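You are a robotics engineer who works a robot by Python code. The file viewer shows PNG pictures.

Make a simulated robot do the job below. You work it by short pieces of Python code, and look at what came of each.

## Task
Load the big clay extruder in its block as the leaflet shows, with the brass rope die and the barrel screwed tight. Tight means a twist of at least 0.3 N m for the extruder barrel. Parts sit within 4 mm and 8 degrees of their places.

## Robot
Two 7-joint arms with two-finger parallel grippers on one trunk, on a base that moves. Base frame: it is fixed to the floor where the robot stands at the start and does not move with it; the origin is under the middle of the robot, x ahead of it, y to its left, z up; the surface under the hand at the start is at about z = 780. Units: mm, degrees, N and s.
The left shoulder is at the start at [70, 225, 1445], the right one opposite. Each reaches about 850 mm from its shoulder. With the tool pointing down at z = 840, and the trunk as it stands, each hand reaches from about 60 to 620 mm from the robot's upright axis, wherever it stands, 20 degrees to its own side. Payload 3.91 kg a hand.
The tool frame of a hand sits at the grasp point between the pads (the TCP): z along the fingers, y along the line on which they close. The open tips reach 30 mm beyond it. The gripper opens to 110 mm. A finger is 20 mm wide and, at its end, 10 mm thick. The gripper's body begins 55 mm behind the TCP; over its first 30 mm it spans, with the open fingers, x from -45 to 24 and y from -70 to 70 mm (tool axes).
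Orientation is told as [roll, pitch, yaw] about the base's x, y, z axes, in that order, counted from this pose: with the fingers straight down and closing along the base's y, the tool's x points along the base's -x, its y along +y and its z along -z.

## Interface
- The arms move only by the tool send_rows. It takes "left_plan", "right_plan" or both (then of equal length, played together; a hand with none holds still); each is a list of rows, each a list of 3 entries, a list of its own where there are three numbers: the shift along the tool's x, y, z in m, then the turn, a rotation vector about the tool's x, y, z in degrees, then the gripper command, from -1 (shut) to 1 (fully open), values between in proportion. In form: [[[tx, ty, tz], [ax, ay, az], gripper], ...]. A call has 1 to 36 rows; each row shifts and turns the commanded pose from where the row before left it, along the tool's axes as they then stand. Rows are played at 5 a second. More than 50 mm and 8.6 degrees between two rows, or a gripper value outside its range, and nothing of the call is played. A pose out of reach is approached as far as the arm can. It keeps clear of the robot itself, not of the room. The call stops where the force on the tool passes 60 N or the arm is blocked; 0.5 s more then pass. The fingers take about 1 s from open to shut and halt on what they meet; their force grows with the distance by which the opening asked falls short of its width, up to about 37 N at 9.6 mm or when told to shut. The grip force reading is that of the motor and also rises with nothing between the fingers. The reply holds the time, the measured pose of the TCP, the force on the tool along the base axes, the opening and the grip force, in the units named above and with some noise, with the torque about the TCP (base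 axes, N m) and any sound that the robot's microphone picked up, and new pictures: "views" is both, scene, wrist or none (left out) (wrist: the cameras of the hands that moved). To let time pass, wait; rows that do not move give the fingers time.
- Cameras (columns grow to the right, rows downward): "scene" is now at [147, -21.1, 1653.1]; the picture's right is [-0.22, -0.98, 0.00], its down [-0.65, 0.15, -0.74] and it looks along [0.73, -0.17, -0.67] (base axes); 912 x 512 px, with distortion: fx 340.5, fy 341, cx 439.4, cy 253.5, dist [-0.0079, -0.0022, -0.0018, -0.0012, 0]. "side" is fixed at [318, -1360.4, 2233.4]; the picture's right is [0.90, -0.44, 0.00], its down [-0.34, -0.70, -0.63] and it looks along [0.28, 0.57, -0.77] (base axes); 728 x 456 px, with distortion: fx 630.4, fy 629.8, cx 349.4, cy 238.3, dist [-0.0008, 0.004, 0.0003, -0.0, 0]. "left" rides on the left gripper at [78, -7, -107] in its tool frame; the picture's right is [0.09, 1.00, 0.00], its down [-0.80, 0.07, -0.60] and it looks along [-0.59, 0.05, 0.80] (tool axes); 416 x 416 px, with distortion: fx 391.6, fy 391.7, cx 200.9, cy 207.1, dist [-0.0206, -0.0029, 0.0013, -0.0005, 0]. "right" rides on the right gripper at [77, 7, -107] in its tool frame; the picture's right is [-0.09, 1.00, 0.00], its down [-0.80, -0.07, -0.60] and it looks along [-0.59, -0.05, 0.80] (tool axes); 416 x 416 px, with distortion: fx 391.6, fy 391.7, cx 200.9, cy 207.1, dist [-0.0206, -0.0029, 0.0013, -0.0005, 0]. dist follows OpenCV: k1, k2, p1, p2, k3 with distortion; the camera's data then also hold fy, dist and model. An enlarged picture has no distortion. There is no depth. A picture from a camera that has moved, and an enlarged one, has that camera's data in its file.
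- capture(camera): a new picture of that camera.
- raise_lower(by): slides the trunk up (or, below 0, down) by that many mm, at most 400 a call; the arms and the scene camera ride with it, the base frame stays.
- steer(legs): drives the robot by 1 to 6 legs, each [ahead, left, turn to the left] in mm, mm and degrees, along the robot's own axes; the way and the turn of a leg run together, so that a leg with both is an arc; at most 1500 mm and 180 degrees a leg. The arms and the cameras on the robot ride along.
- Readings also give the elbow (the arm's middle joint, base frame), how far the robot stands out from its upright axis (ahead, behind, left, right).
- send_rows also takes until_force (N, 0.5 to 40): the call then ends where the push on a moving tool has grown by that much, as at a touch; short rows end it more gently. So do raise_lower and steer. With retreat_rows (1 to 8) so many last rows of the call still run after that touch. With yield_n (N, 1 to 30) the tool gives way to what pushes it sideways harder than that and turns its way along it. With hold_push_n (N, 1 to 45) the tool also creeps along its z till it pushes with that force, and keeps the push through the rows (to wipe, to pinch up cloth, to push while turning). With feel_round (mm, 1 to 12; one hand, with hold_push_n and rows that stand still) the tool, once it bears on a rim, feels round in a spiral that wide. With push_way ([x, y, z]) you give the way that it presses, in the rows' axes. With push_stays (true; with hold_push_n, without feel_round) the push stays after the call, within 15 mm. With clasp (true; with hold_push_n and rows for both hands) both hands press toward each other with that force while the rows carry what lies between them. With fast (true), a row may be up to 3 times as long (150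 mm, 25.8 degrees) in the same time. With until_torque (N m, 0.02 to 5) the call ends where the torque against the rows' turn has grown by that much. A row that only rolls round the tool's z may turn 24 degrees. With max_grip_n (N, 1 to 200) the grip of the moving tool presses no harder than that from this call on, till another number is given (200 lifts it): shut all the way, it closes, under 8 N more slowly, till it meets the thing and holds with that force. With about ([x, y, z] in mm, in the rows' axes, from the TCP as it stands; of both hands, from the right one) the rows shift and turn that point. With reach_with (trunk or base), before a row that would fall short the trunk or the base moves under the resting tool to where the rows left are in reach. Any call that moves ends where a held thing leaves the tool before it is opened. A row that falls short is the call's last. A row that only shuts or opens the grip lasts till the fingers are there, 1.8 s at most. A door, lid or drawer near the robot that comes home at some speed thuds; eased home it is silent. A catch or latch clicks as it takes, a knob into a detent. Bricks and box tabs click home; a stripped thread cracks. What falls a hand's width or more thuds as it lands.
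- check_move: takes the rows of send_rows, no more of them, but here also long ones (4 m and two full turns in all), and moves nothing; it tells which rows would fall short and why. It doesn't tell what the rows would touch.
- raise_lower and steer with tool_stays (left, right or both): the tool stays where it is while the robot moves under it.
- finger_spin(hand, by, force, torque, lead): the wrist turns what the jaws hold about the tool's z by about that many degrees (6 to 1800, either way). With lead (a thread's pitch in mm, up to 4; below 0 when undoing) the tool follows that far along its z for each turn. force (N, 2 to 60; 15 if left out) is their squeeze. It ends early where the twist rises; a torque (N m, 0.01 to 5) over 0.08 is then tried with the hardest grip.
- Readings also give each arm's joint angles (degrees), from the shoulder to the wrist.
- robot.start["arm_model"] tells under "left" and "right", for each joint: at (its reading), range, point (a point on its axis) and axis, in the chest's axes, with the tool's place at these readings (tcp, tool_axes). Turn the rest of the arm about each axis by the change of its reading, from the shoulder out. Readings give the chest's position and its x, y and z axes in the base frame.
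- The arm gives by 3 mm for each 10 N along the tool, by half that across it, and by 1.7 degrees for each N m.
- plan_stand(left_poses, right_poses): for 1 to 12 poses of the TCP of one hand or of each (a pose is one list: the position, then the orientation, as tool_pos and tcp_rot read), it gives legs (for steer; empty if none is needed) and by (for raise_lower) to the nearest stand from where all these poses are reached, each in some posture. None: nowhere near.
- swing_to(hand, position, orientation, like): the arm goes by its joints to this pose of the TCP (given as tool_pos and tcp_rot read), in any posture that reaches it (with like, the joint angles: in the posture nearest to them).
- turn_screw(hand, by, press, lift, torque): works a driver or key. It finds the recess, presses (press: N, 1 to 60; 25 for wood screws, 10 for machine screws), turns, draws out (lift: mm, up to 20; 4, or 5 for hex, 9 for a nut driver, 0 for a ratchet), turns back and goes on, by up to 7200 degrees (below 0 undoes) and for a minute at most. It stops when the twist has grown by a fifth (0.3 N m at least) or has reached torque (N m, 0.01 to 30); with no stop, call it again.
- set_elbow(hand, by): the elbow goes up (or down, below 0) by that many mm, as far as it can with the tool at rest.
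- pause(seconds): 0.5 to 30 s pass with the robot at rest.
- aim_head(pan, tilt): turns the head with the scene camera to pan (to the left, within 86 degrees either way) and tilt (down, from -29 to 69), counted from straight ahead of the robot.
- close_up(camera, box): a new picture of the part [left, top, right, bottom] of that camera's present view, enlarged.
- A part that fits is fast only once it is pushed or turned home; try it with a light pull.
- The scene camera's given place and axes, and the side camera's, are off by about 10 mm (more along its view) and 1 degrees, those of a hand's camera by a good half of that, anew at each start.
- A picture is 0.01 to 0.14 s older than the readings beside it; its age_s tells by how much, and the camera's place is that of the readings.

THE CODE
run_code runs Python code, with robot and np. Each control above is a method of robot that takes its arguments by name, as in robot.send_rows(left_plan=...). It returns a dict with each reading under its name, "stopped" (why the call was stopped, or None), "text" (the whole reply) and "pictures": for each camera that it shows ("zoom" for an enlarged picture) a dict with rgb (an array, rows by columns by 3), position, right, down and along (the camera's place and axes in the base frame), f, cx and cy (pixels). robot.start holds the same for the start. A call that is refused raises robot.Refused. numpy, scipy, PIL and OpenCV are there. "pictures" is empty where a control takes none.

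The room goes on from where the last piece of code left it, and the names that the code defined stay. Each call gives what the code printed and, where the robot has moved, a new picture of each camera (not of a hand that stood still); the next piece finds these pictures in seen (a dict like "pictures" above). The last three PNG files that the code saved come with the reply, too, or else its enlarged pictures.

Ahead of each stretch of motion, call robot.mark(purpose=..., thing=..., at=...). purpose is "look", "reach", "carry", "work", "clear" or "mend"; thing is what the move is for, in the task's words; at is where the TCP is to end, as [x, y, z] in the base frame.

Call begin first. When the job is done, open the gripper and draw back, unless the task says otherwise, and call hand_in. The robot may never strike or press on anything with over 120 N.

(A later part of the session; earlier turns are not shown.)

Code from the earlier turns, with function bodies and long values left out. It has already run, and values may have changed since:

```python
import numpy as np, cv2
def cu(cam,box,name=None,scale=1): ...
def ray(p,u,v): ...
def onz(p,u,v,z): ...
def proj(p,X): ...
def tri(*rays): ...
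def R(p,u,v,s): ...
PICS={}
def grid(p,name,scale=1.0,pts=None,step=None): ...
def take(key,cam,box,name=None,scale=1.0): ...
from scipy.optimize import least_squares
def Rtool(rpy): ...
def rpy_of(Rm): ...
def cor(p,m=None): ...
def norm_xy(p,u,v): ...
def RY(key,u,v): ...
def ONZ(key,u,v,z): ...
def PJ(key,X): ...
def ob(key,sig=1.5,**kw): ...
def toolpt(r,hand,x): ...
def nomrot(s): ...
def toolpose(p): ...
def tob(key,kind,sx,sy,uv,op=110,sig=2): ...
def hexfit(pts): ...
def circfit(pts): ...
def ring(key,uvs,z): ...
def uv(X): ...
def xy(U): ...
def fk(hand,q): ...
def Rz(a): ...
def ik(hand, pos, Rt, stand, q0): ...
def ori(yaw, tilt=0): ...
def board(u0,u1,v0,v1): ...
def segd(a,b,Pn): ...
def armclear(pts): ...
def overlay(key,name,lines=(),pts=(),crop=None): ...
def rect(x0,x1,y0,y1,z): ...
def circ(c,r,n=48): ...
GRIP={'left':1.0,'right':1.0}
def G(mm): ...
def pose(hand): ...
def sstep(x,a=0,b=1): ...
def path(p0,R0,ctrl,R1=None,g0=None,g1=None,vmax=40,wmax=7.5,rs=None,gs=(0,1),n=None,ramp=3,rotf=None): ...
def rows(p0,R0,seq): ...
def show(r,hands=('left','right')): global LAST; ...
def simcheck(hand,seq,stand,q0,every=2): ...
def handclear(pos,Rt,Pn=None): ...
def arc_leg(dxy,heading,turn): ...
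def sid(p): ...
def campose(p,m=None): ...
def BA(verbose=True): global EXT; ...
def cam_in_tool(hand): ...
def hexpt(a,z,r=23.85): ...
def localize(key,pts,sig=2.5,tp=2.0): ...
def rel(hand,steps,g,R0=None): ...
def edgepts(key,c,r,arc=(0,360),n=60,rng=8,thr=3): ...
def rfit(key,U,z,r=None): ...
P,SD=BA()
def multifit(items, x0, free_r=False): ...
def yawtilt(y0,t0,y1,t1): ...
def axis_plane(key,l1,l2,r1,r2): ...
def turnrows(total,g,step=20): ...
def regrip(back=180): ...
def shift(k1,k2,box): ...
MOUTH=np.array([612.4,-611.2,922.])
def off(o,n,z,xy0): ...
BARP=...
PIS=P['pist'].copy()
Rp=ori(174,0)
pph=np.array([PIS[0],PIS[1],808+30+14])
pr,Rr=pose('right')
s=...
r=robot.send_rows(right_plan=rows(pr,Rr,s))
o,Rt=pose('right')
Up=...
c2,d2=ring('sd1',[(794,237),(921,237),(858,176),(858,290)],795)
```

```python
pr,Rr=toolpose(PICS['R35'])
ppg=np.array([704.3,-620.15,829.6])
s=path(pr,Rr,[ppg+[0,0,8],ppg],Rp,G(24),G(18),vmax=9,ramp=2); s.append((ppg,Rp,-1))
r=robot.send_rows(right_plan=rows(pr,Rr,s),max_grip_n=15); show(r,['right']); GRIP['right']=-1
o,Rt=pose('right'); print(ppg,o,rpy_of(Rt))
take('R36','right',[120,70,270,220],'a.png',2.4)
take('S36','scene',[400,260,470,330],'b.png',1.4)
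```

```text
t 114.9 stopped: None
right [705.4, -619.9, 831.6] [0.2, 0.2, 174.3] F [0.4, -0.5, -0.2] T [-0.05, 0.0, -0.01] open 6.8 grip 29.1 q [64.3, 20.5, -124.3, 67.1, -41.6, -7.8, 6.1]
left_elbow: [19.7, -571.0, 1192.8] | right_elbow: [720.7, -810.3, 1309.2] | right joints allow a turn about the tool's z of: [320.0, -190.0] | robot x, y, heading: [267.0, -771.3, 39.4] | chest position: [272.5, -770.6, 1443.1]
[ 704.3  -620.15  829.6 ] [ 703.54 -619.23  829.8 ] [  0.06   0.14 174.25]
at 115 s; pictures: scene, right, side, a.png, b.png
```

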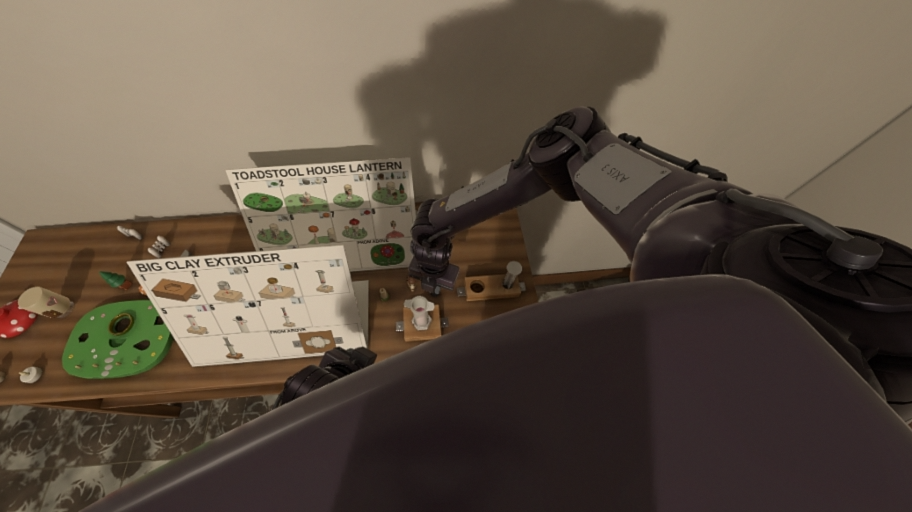

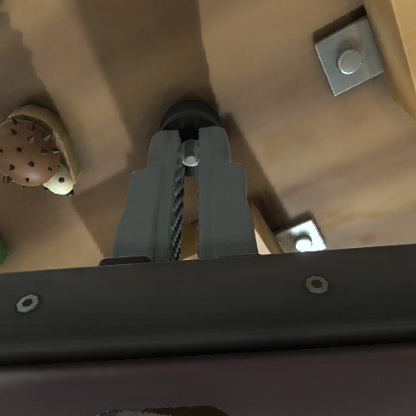

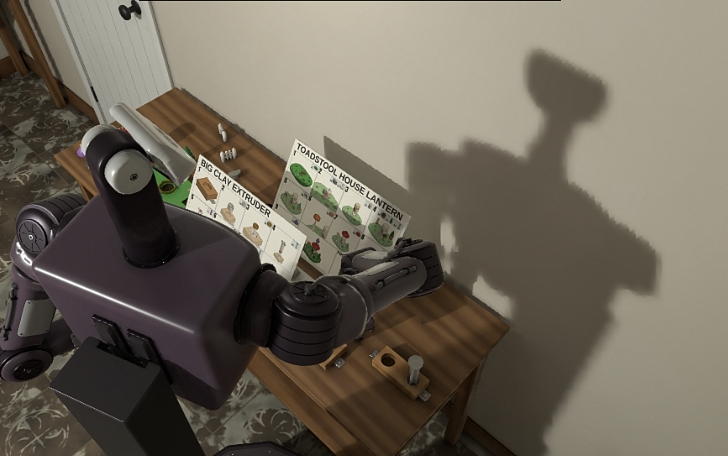

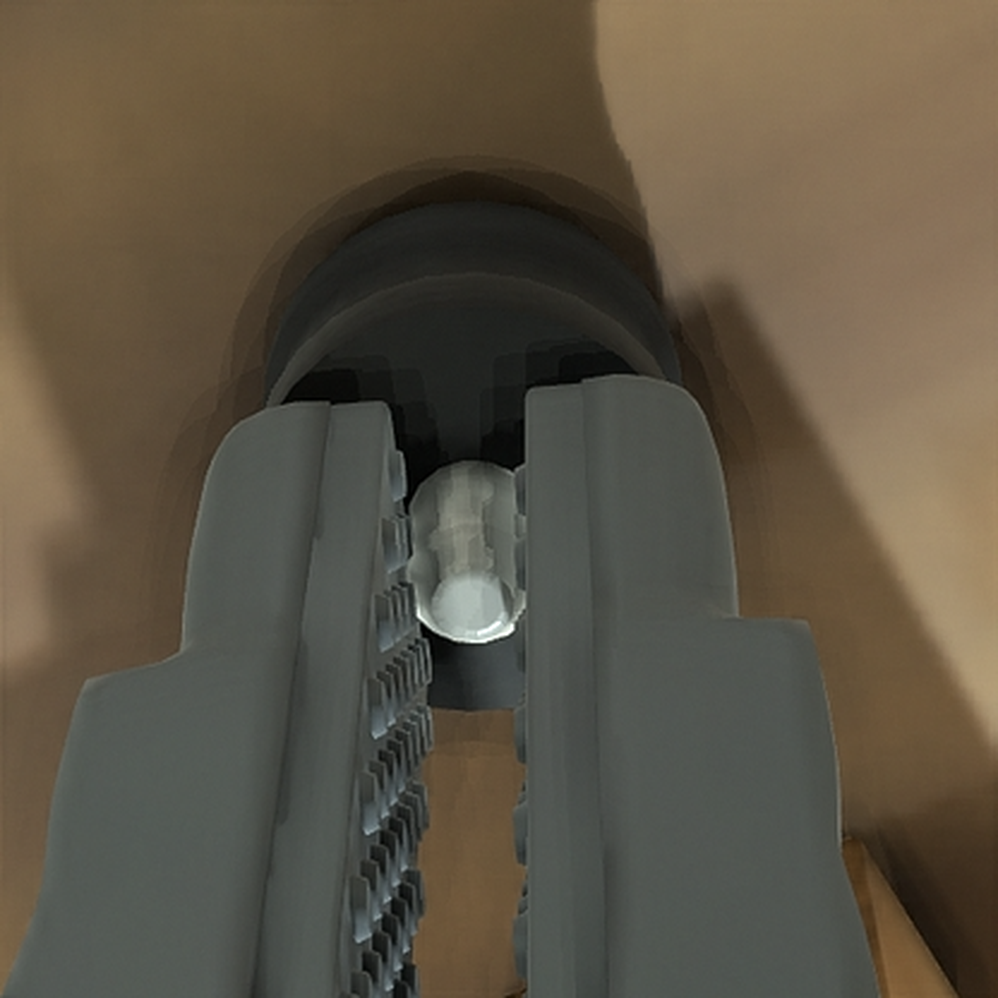

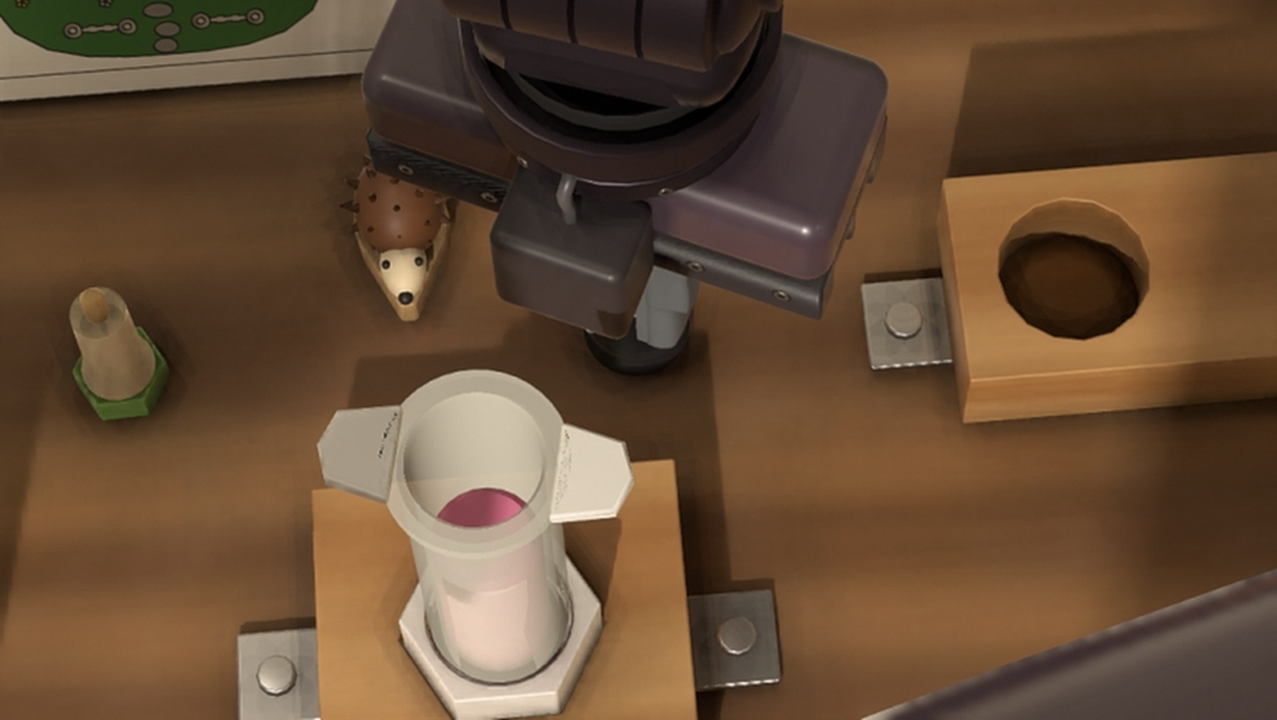

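```python
o36,R36=toolpose(PICS['R36'])
Uf=np.array([(266,385),(290,300),(360,230),(473,200),(580,226),(650,290),(678,350)])
for z in(779,781,783): print(z,rfit('R36',Uf,z), R36.T@(np.r_[rfit('R36',Uf,z)[0],z]-o36))
cf=rfit('R36',Uf,781,13.6)[0]; PIS_T=R36.T@(np.r_[cf,781]-o36); print(PIS_T)
Rpp=R36.copy(); ppp=MOUTH+[0,0,6]-Rpp@PIS_T
pr,Rr=pose('right')
s=path(pr,Rr,[pr+[0,0,80],pr*[1,1,0]+[0,0,985],(pr*.6+ppp*.4)*[1,1,0]+[0,0,1005],ppp+[0,0,20],ppp],Rpp,-1,None,vmax=30)
for a,b,_ in s: print(np.round(uv(a)),handclear(a,b),handclear(a,b,BARP),round(np.linalg.norm(BARP-(a+b@PIS_T),axis=1).min()))
ck=robot.check_move(right_plan=rows(pr,Rr,s))['text']; print(ck)
if ck.startswith('every row'):
    robot.mark(purpose="carry",thing="piston",at=(ppp-[0,0,22]).round().tolist())
    r=robot.send_rows(right_plan=rows(pr,Rr,s)); show(r,['right'])
    o,Rt=pose('right'); print(ppp,o,rpy_of(Rt))
    take('R37','right',[120,50,270,200],'a.png',2.4)
    take('L37','left',[120,190,235,305],'b.png',2.4)
    take('S37','scene',[390,280,460,340],'c.png',1.4)
```

```text
779 (array([ 702.67, -618.83]), np.float64(27.660572750309655), 0.01180475134696124, 7) [-1.03 -0.37 50.8 ]
781 (array([ 703.59, -619.05]), np.float64(27.312175209112095), 0.011656117184651649, 7) [-0.09 -0.24 48.8 ]
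783 (array([ 704.5 , -619.27]), np.float64(26.96377810495102), 0.011507500827768524, 7) [ 0.84 -0.11 46.81]
[-0.02 -0.23 48.8 ]
[ 456. -819.  838.] [55, 85, 85, 76] [64, 47, 23, 113] 81
[ 456. -819.  855.] [64, 93, 94, 82] [63, 47, 23, 114] 76
[ 456. -819.  881.] [76, 106, 106, 92] [63, 48, 35, 120] 75
[ 456. -818.  911.] [91, 103, 110, 104] [62, 62, 61, 133] 74
[ 455. -818.  941.] [107, 101, 110, 118] [61, 85, 89, 150] 73
[ 451. -816.  970.] [107, 99, 113, 134] [59, 109, 117, 169] 68
[ 436. -809.  994.] [100, 96, 117, 155] [57, 127, 140, 179] 57
[ 409. -797. 1000.] [88, 96, 119, 151] [47, 131, 146, 172] 37
[ 387. -787.  996.] [79, 95, 118, 144] [42, 127, 142, 161] 23
[ 375. -781.  985.] [75, 93, 116, 139] [31, 116, 131, 148] 12
[ 373. -781.  977.] [73, 91, 114, 138] [23, 108, 123, 140] 4
every row is in reach
t 117.6 stopped: None
right [613.5, -611.9, 976.7] [0.2, 0.2, 174.3] F [-0.1, 0.2, -0.2] T [0.02, -0.02, 0.01] open 6.7 grip 29.1 q [77.5, 26.8, -116.0, 102.7, -61.3, -18.0, 29.1]
left_elbow: [21.1, -569.7, 1191.9] | right_elbow: [746.1, -825.5, 1376.8] | right joints allow a turn about the tool's z of: [150.0, -220.0] | robot x, y, heading: [267.0, -771.3, 39.4] | chest position: [272.5, -770.6, 1445.1]
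[ 612.28 -611.37  976.8 ] [ 611.8  -612.02  977.12] [  0.17   0.19 174.31]
at 118 s; pictures: scene, right, side, a.png, b.png, c.png
```

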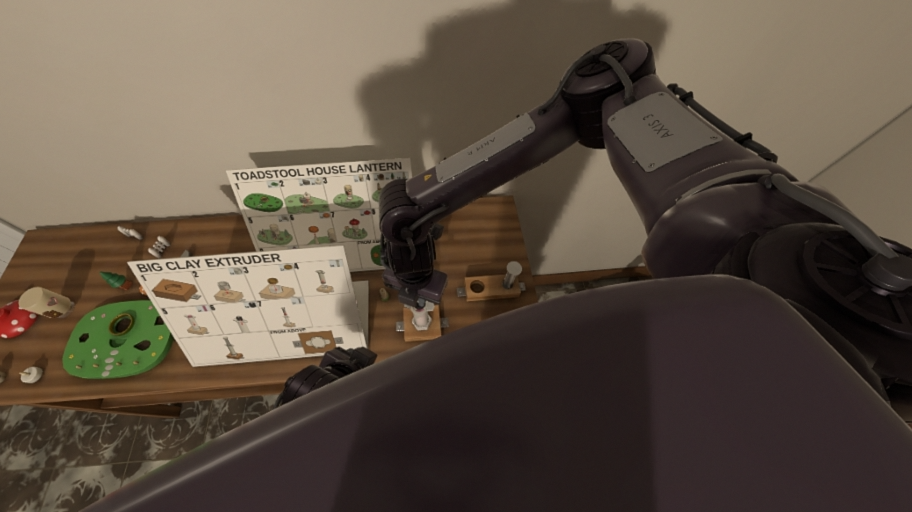

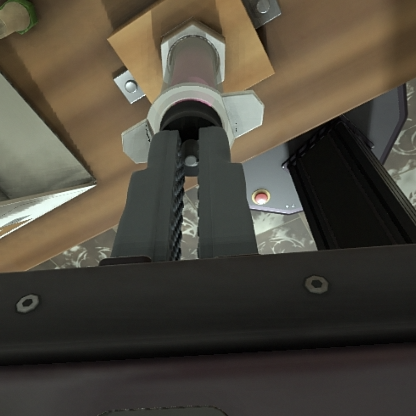

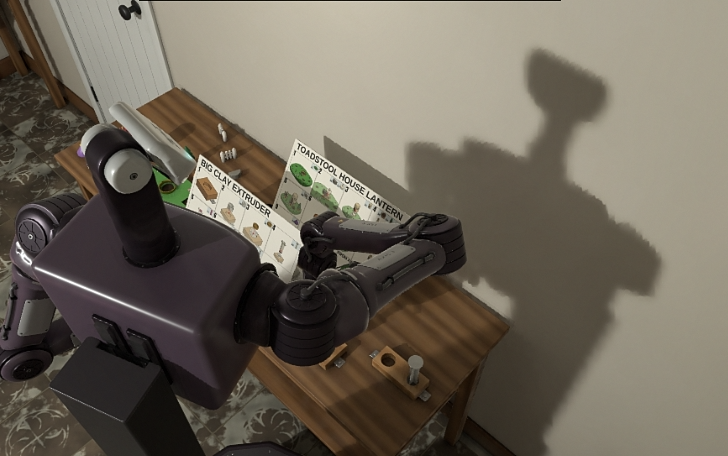

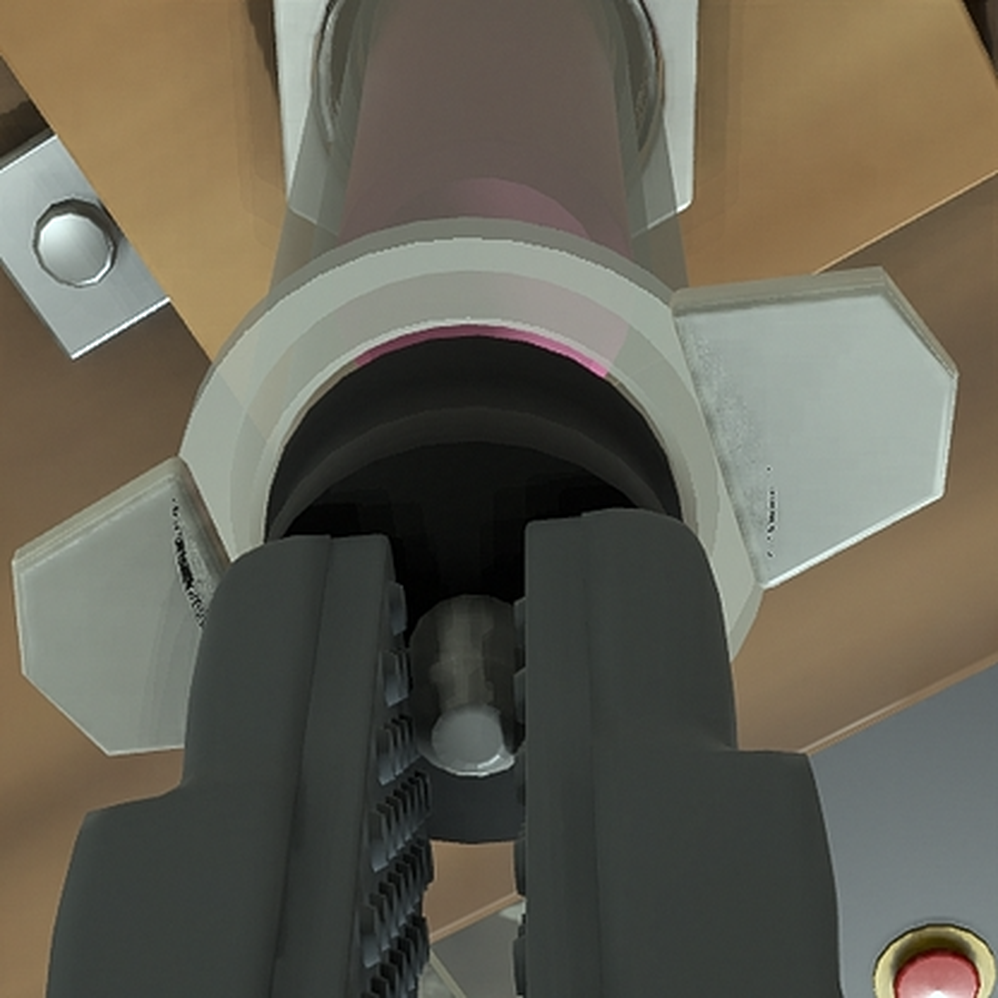

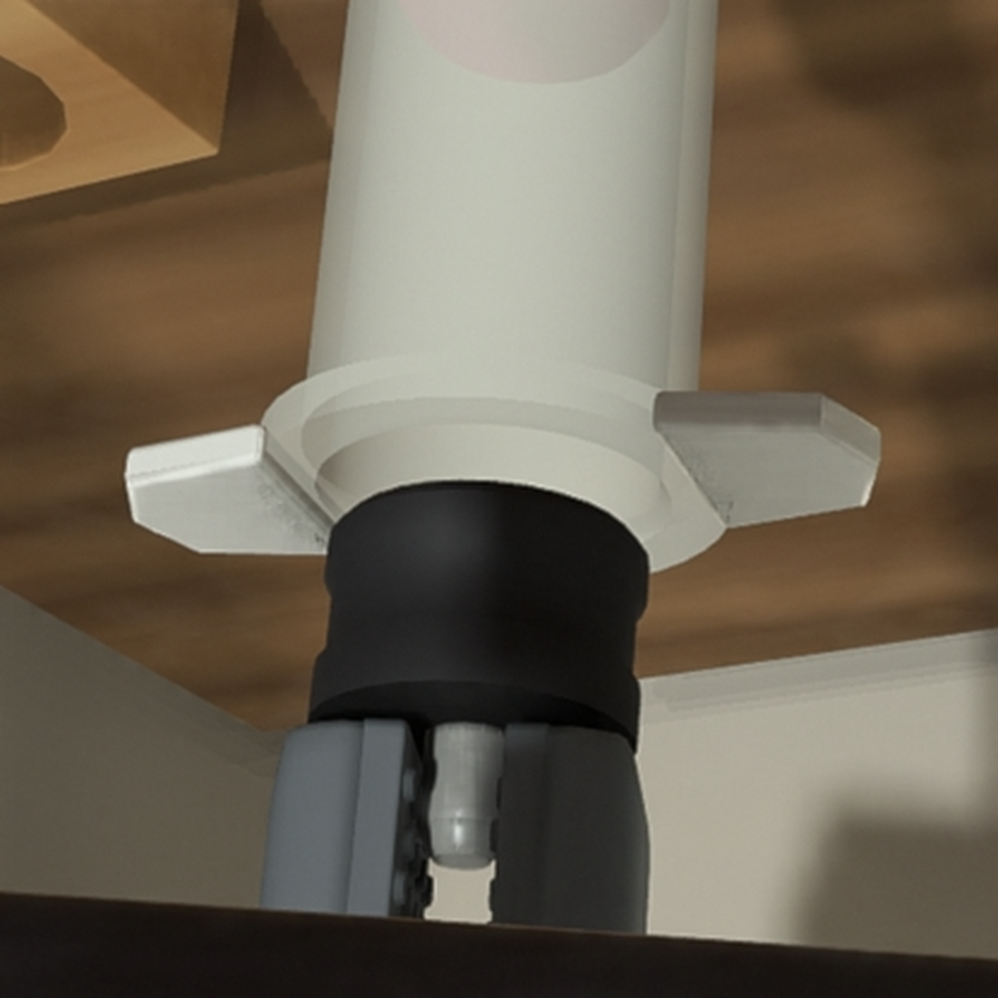

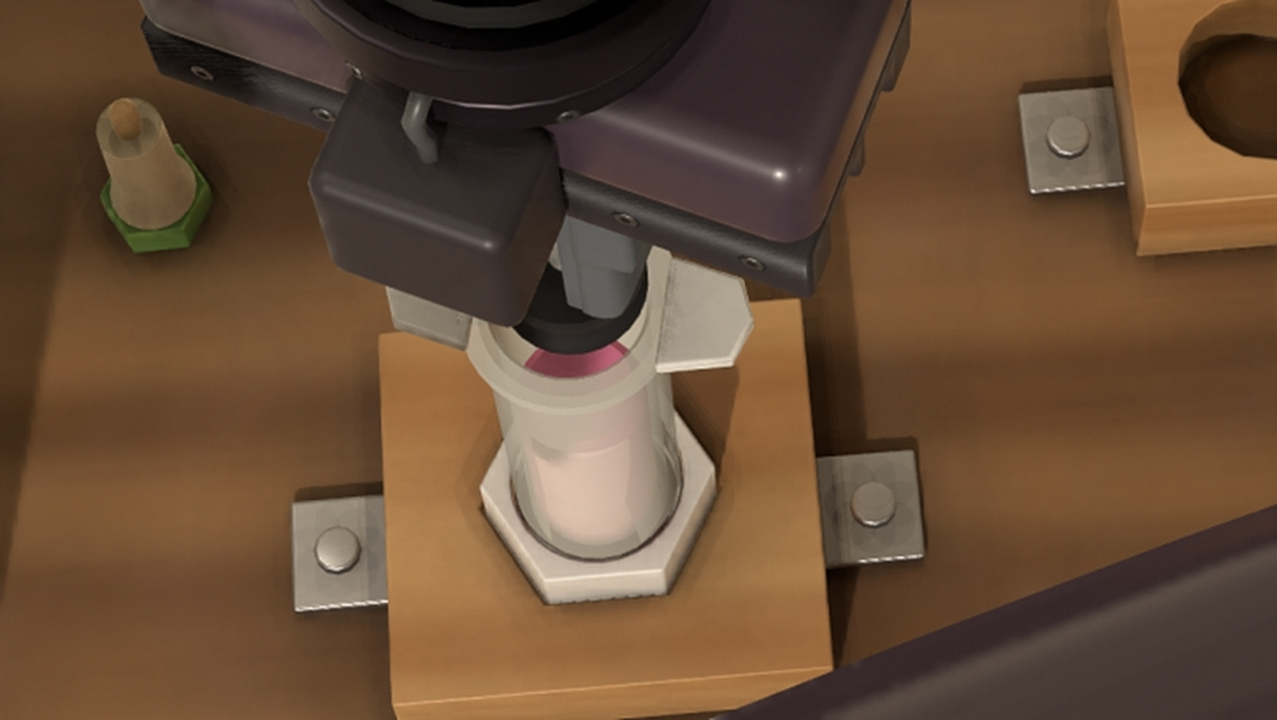

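```python
def reloff(items,rb,rp,z0=922.):
    # items: key, bore pts, part pts ; each view is referred to the bore as that view sees it
    cs=[rfit(k,np.array(b),z0,rb)[0] for k,b,_ in items]
    def f(x):
        out=[]
        for (k,_,U),c in zip(items,cs):
            X=np.array([ONZ(k,*u,z0+x[2]) for u in U]); out+=list(np.linalg.norm(X[:,:2]-c-x[:2],axis=1)-rp)
        return np.array(out)
    s=least_squares(f,[0,0,5.],loss='cauchy',f_scale=.3); print('bores',cs,[round(rfit(k,np.array(b),z0)[1],1) for k,b,_ in items],'res',np.abs(s.fun).mean()); return s.x
x=reloff([('R37',[(250,530),(268,445),(320,375),(400,333),(470,324),(560,338),(640,390),(690,470)],[(266,520),(290,435),(360,365),(473,335),(580,361),(650,425),(678,485)]),
 ('L37',[(315,478),(350,447),(420,427),(490,425),(570,441),(630,470),(662,505)],[(330,530),(365,497),(430,482),(490,482),(560,494),(620,520),(649,558)]),
 ('S37',[(492,335),(520,365),(570,378),(620,360),(648,320)],[(517,330),(545,349),(575,354),(610,343),(638,315)])],15.05,13.6); print(x)
```

```text
bores [array([ 609.02, -611.12]), array([ 619.25, -616.49]), array([ 612.33, -611.34])] [np.float64(30.8), np.float64(30.4), np.float64(30.7)] res 0.17251445088587794
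[ 2.09 -0.37  3.52]
at 118 s; pictures: none, as the robot has not moved
```

```python
MOUTH=np.array([611.8,-612.0,925.])
x=reloff([('R37',[(250,530),(268,445),(320,375),(400,333),(470,324),(560,338),(640,390),(690,470)],[(266,520),(290,435),(360,365),(473,335),(580,361),(650,425),(678,485)]),
 ('L37',[(315,478),(350,447),(420,427),(490,425),(570,441),(630,470),(662,505)],[(330,530),(365,497),(430,482),(490,482),(560,494),(620,520),(649,558)]),
 ('S37',[(492,335),(520,365),(570,378),(620,360),(648,320)],[(517,330),(545,349),(575,354),(610,343),(638,315)])],15.05,13.6,925.); print(x)
r=robot.send_rows(right_plan=rel('right',[[-x[0]*.85,-x[1]*.85,-1.5]],-1)); show(r,['right'])
take('R38','right',[120,50,270,200],'a.png',2.4)
take('L38','left',[120,190,235,305],'b.png',2.4)
take('S38','scene',[390,280,460,340],'c.png',1.4)
```

```text
bores [array([ 610.04, -611.5 ]), array([ 612.78, -614.99]), array([ 611.38, -611.75])] [np.float64(30.2), np.float64(29.6), np.float64(30.6)] res 0.16600873173141978
[ 2.05 -0.32  3.39]
t 118.2 stopped: None
right [611.8, -611.4, 976.0] [0.2, 0.2, 174.3] F [-0.6, 0.1, -0.3] T [0.0, 0.04, 0.01] open 6.7 grip 29.3 q [77.2, 26.6, -116.0, 102.5, -61.1, -18.2, 29.1]
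left_elbow: [21.1, -569.7, 1191.9] | right_elbow: [750.4, -826.1, 1376.6] | right joints allow a turn about the tool's z of: [150.0, -220.0] | robot x, y, heading: [267.0, -771.3, 39.4] | chest position: [272.3, -770.5, 1445.1]
at 118 s; pictures: scene, side, a.png, b.png, c.png
```

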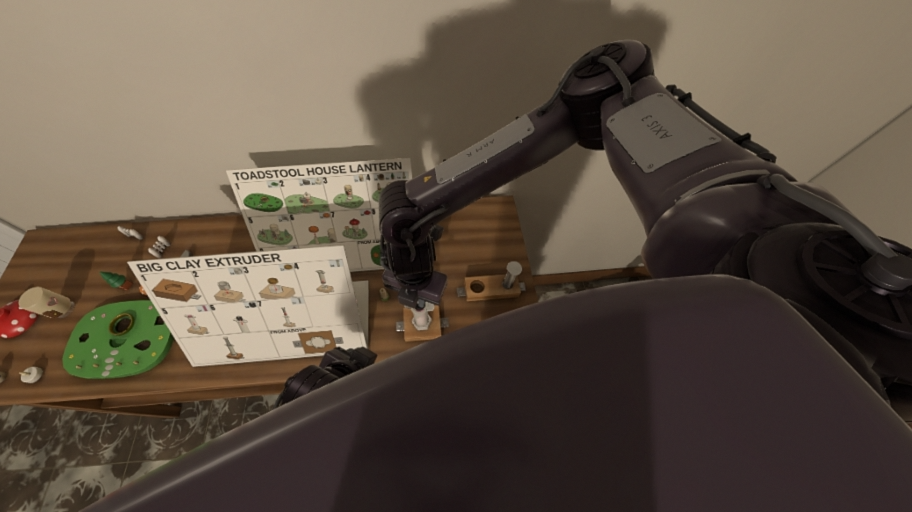

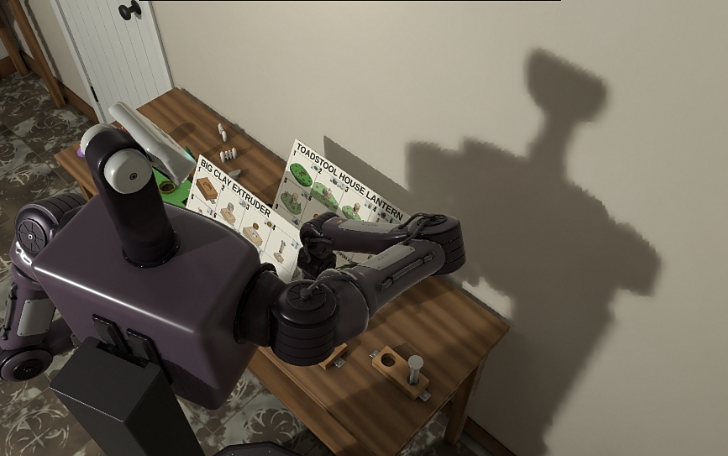

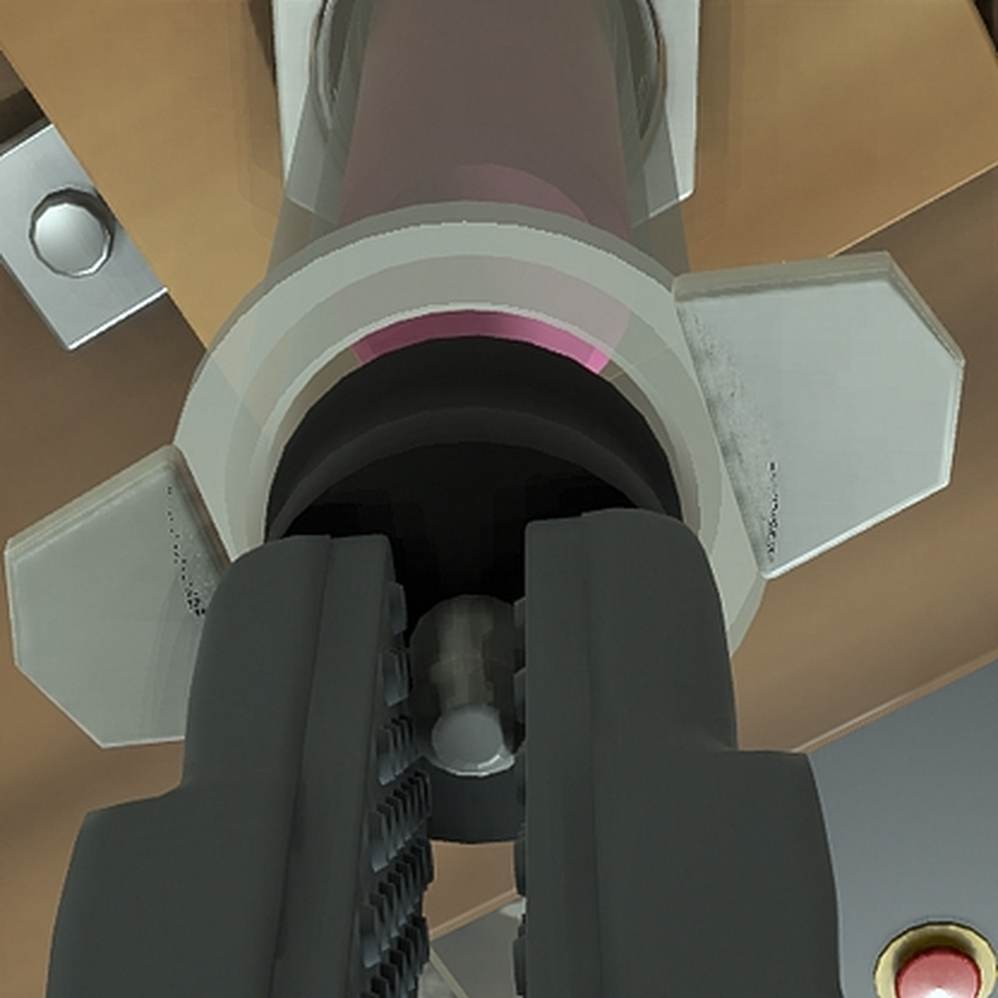

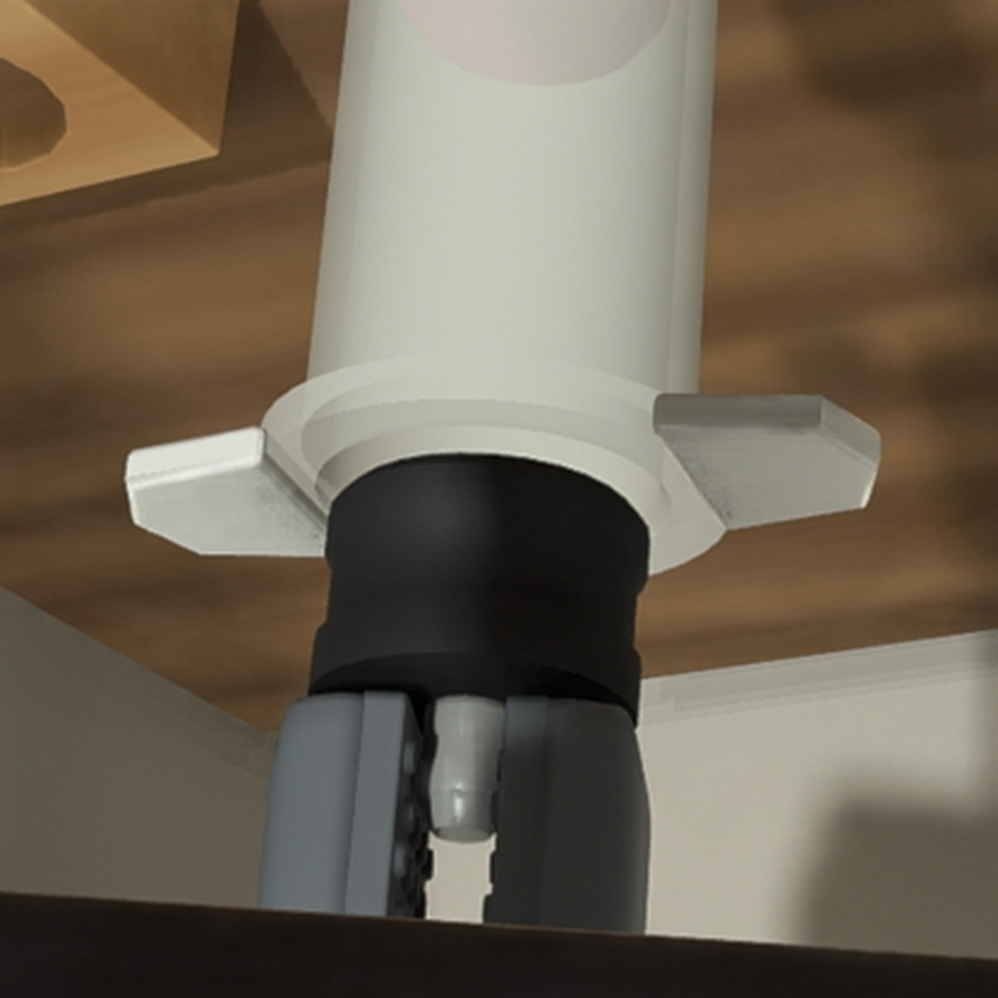

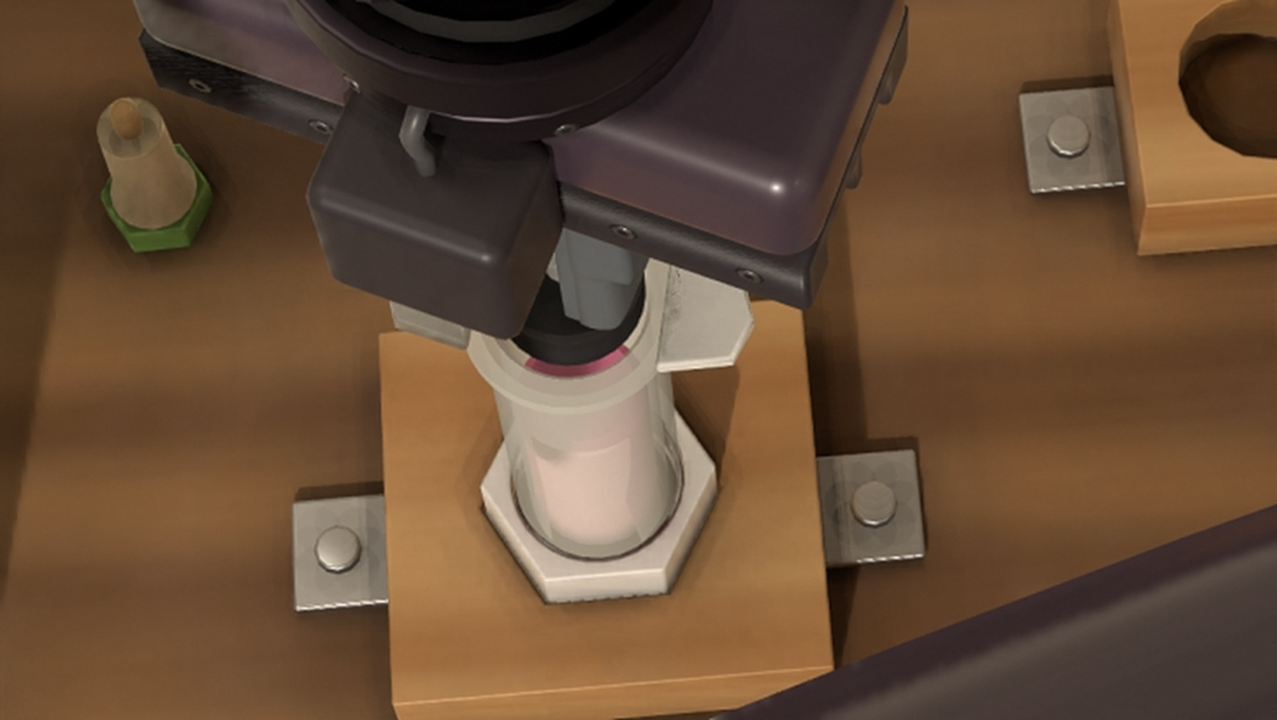

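```python
r=robot.send_rows(right_plan=rel('right',[[0,0,-2],[0,0,-2.5],[0,0,-3],[0,0,-3],[0,0,-3],[0,0,-2.5],[0,0,-1.3]],-1),until_force=3); show(r,['right'])
take('R39','right',[120,50,270,200],'a.png',2.4)
take('L39','left',[120,190,235,305],'b.png',2.4)
```

```text
t 119.9 stopped: None
right [611.3, -611.9, 958.2] [0.2, 0.2, 174.3] F [0.4, 0.2, -0.1] T [-0.01, -0.01, -0.03] open 6.7 grip 30.6 q [75.2, 25.7, -116.9, 99.7, -59.1, -18.8, 27.2]
left_elbow: [21.1, -569.7, 1191.9] | right_elbow: [742.0, -821.3, 1370.9] | right joints allow a turn about the tool's z of: [160.0, -210.0] | robot x, y, heading: [267.0, -771.3, 39.4] | chest position: [272.3, -770.4, 1445.1]
at 120 s; pictures: scene, right, side, a.png, b.png
```

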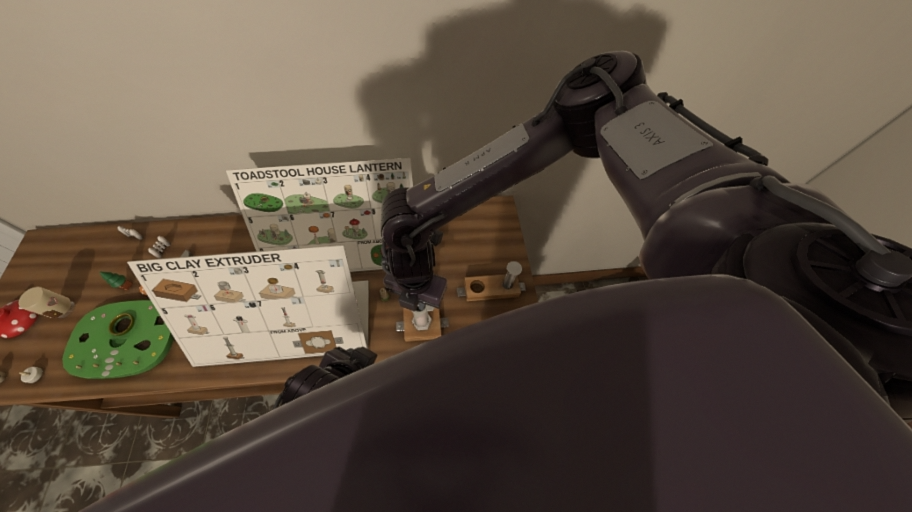

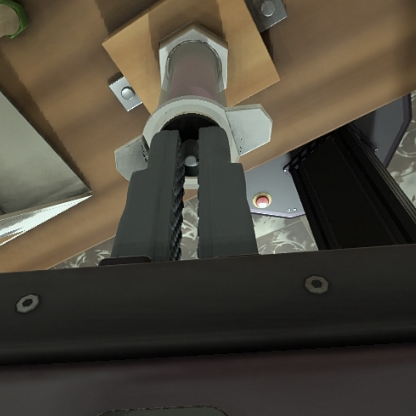

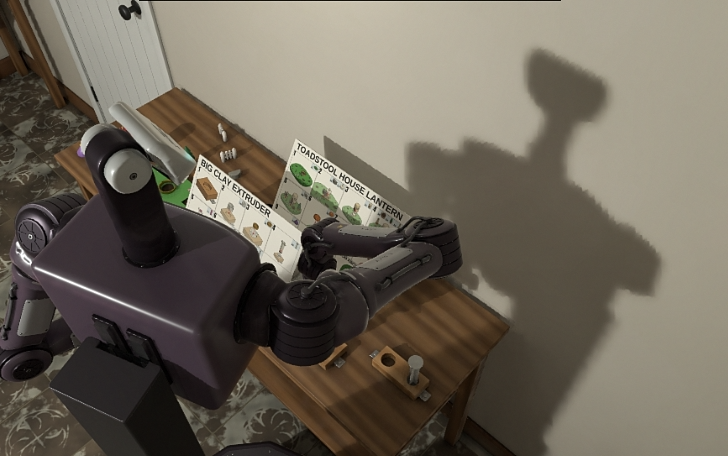

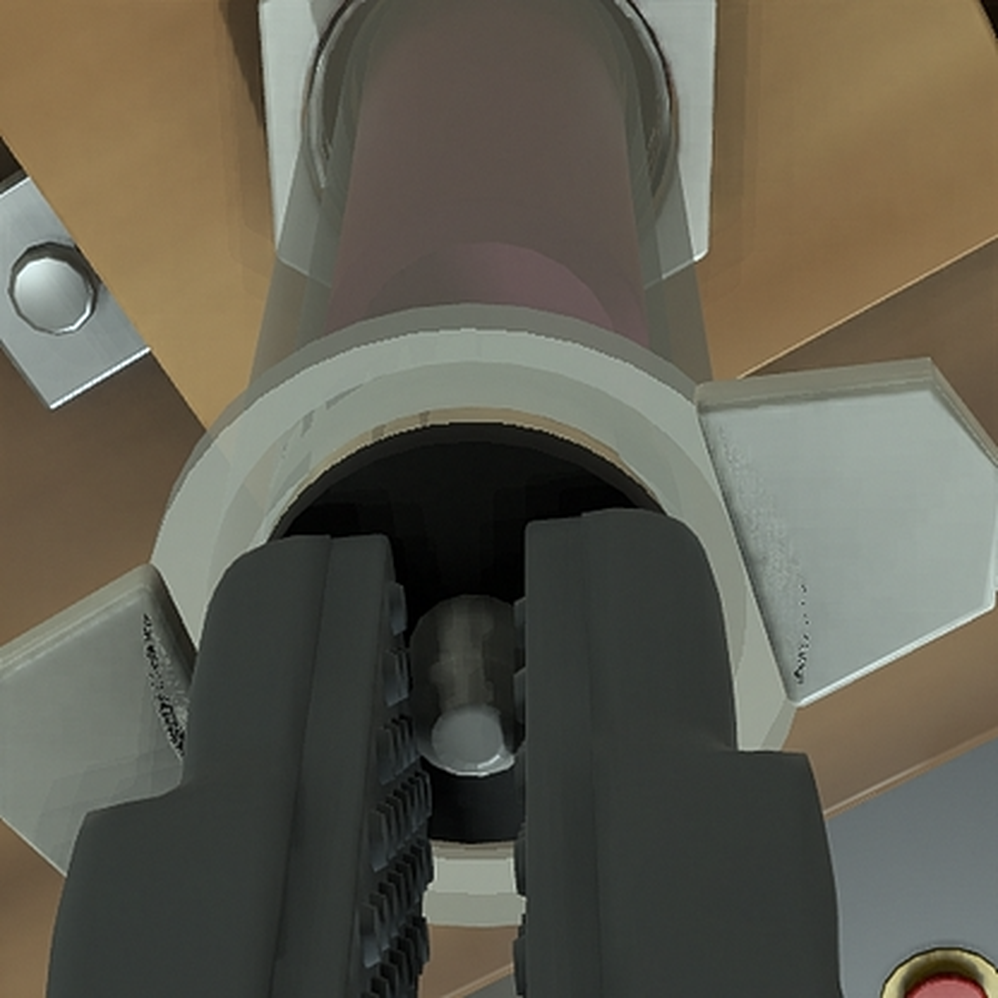

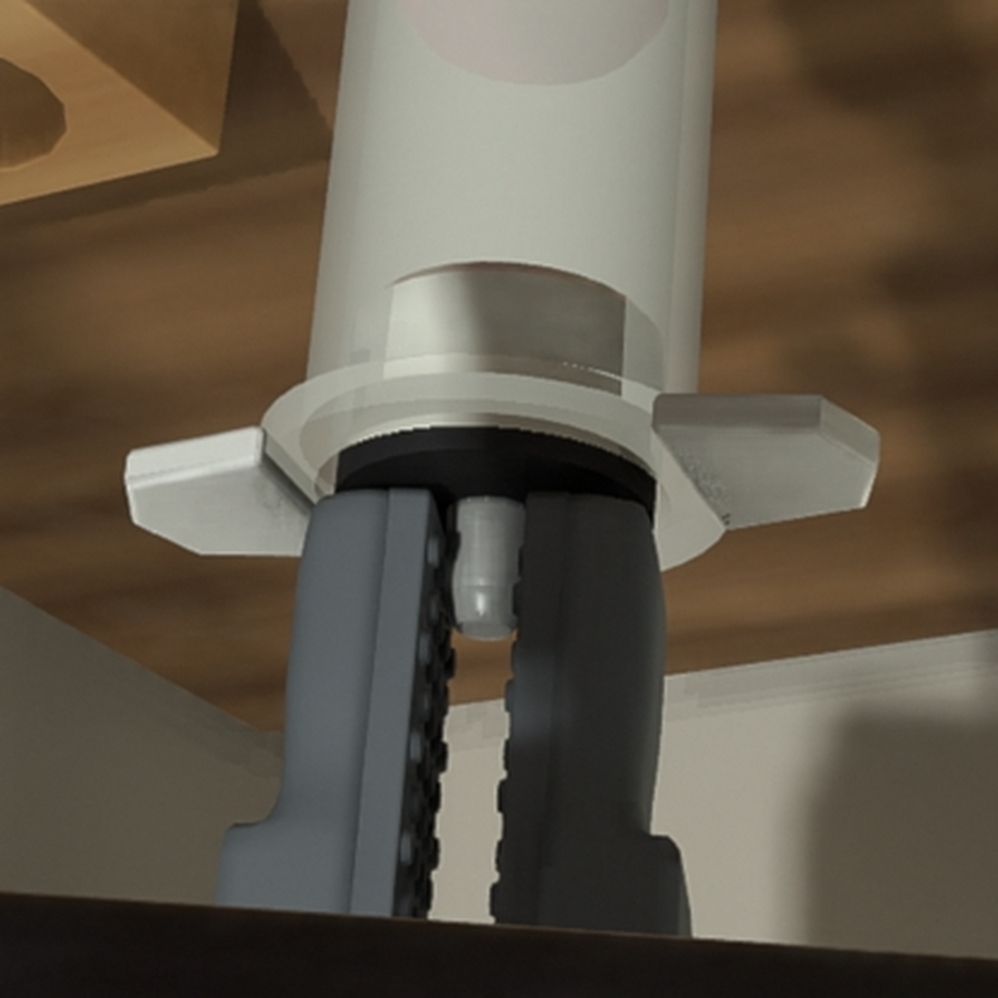

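```python
robot.mark(purpose="clear",thing="piston",at=[612,-612,975])
r=robot.send_rows(right_plan=[[[0,0,0],[0,0,0],G(15)]]); show(r,['right']); GRIP['right']=G(15)
take('L40','left',[90,110,280,300],'b.png',2.4)
take('S40','scene',[490,250,540,305],'a.png',1.4)
take('d40','side',[395,345,435,395],'c.png',1.6)
```

```text
t 120.7 stopped: None
right [610.5, -613.3, 958.0] [0.2, 0.1, 174.3] F [-0.8, -0.3, 0.4] T [-0.01, -0.02, 0.01] open 14.6 grip 0.0 q [75.2, 25.8, -116.9, 99.8, -59.2, -18.8, 27.2]
left_mean force: [-0.18, 0.1, 0.28] | left_elbow: [21.1, -569.7, 1191.9] | right_mean force: [-0.2, -0.16, 0.17] | right_elbow: [742.0, -821.3, 1370.9] | right joints allow a turn about the tool's z of: [160.0, -210.0] | robot x, y, heading: [267.0, -771.3, 39.4] | chest position: [272.3, -770.5, 1445.1]
at 121 s; pictures: scene, right, side, b.png, a.png, c.png
```

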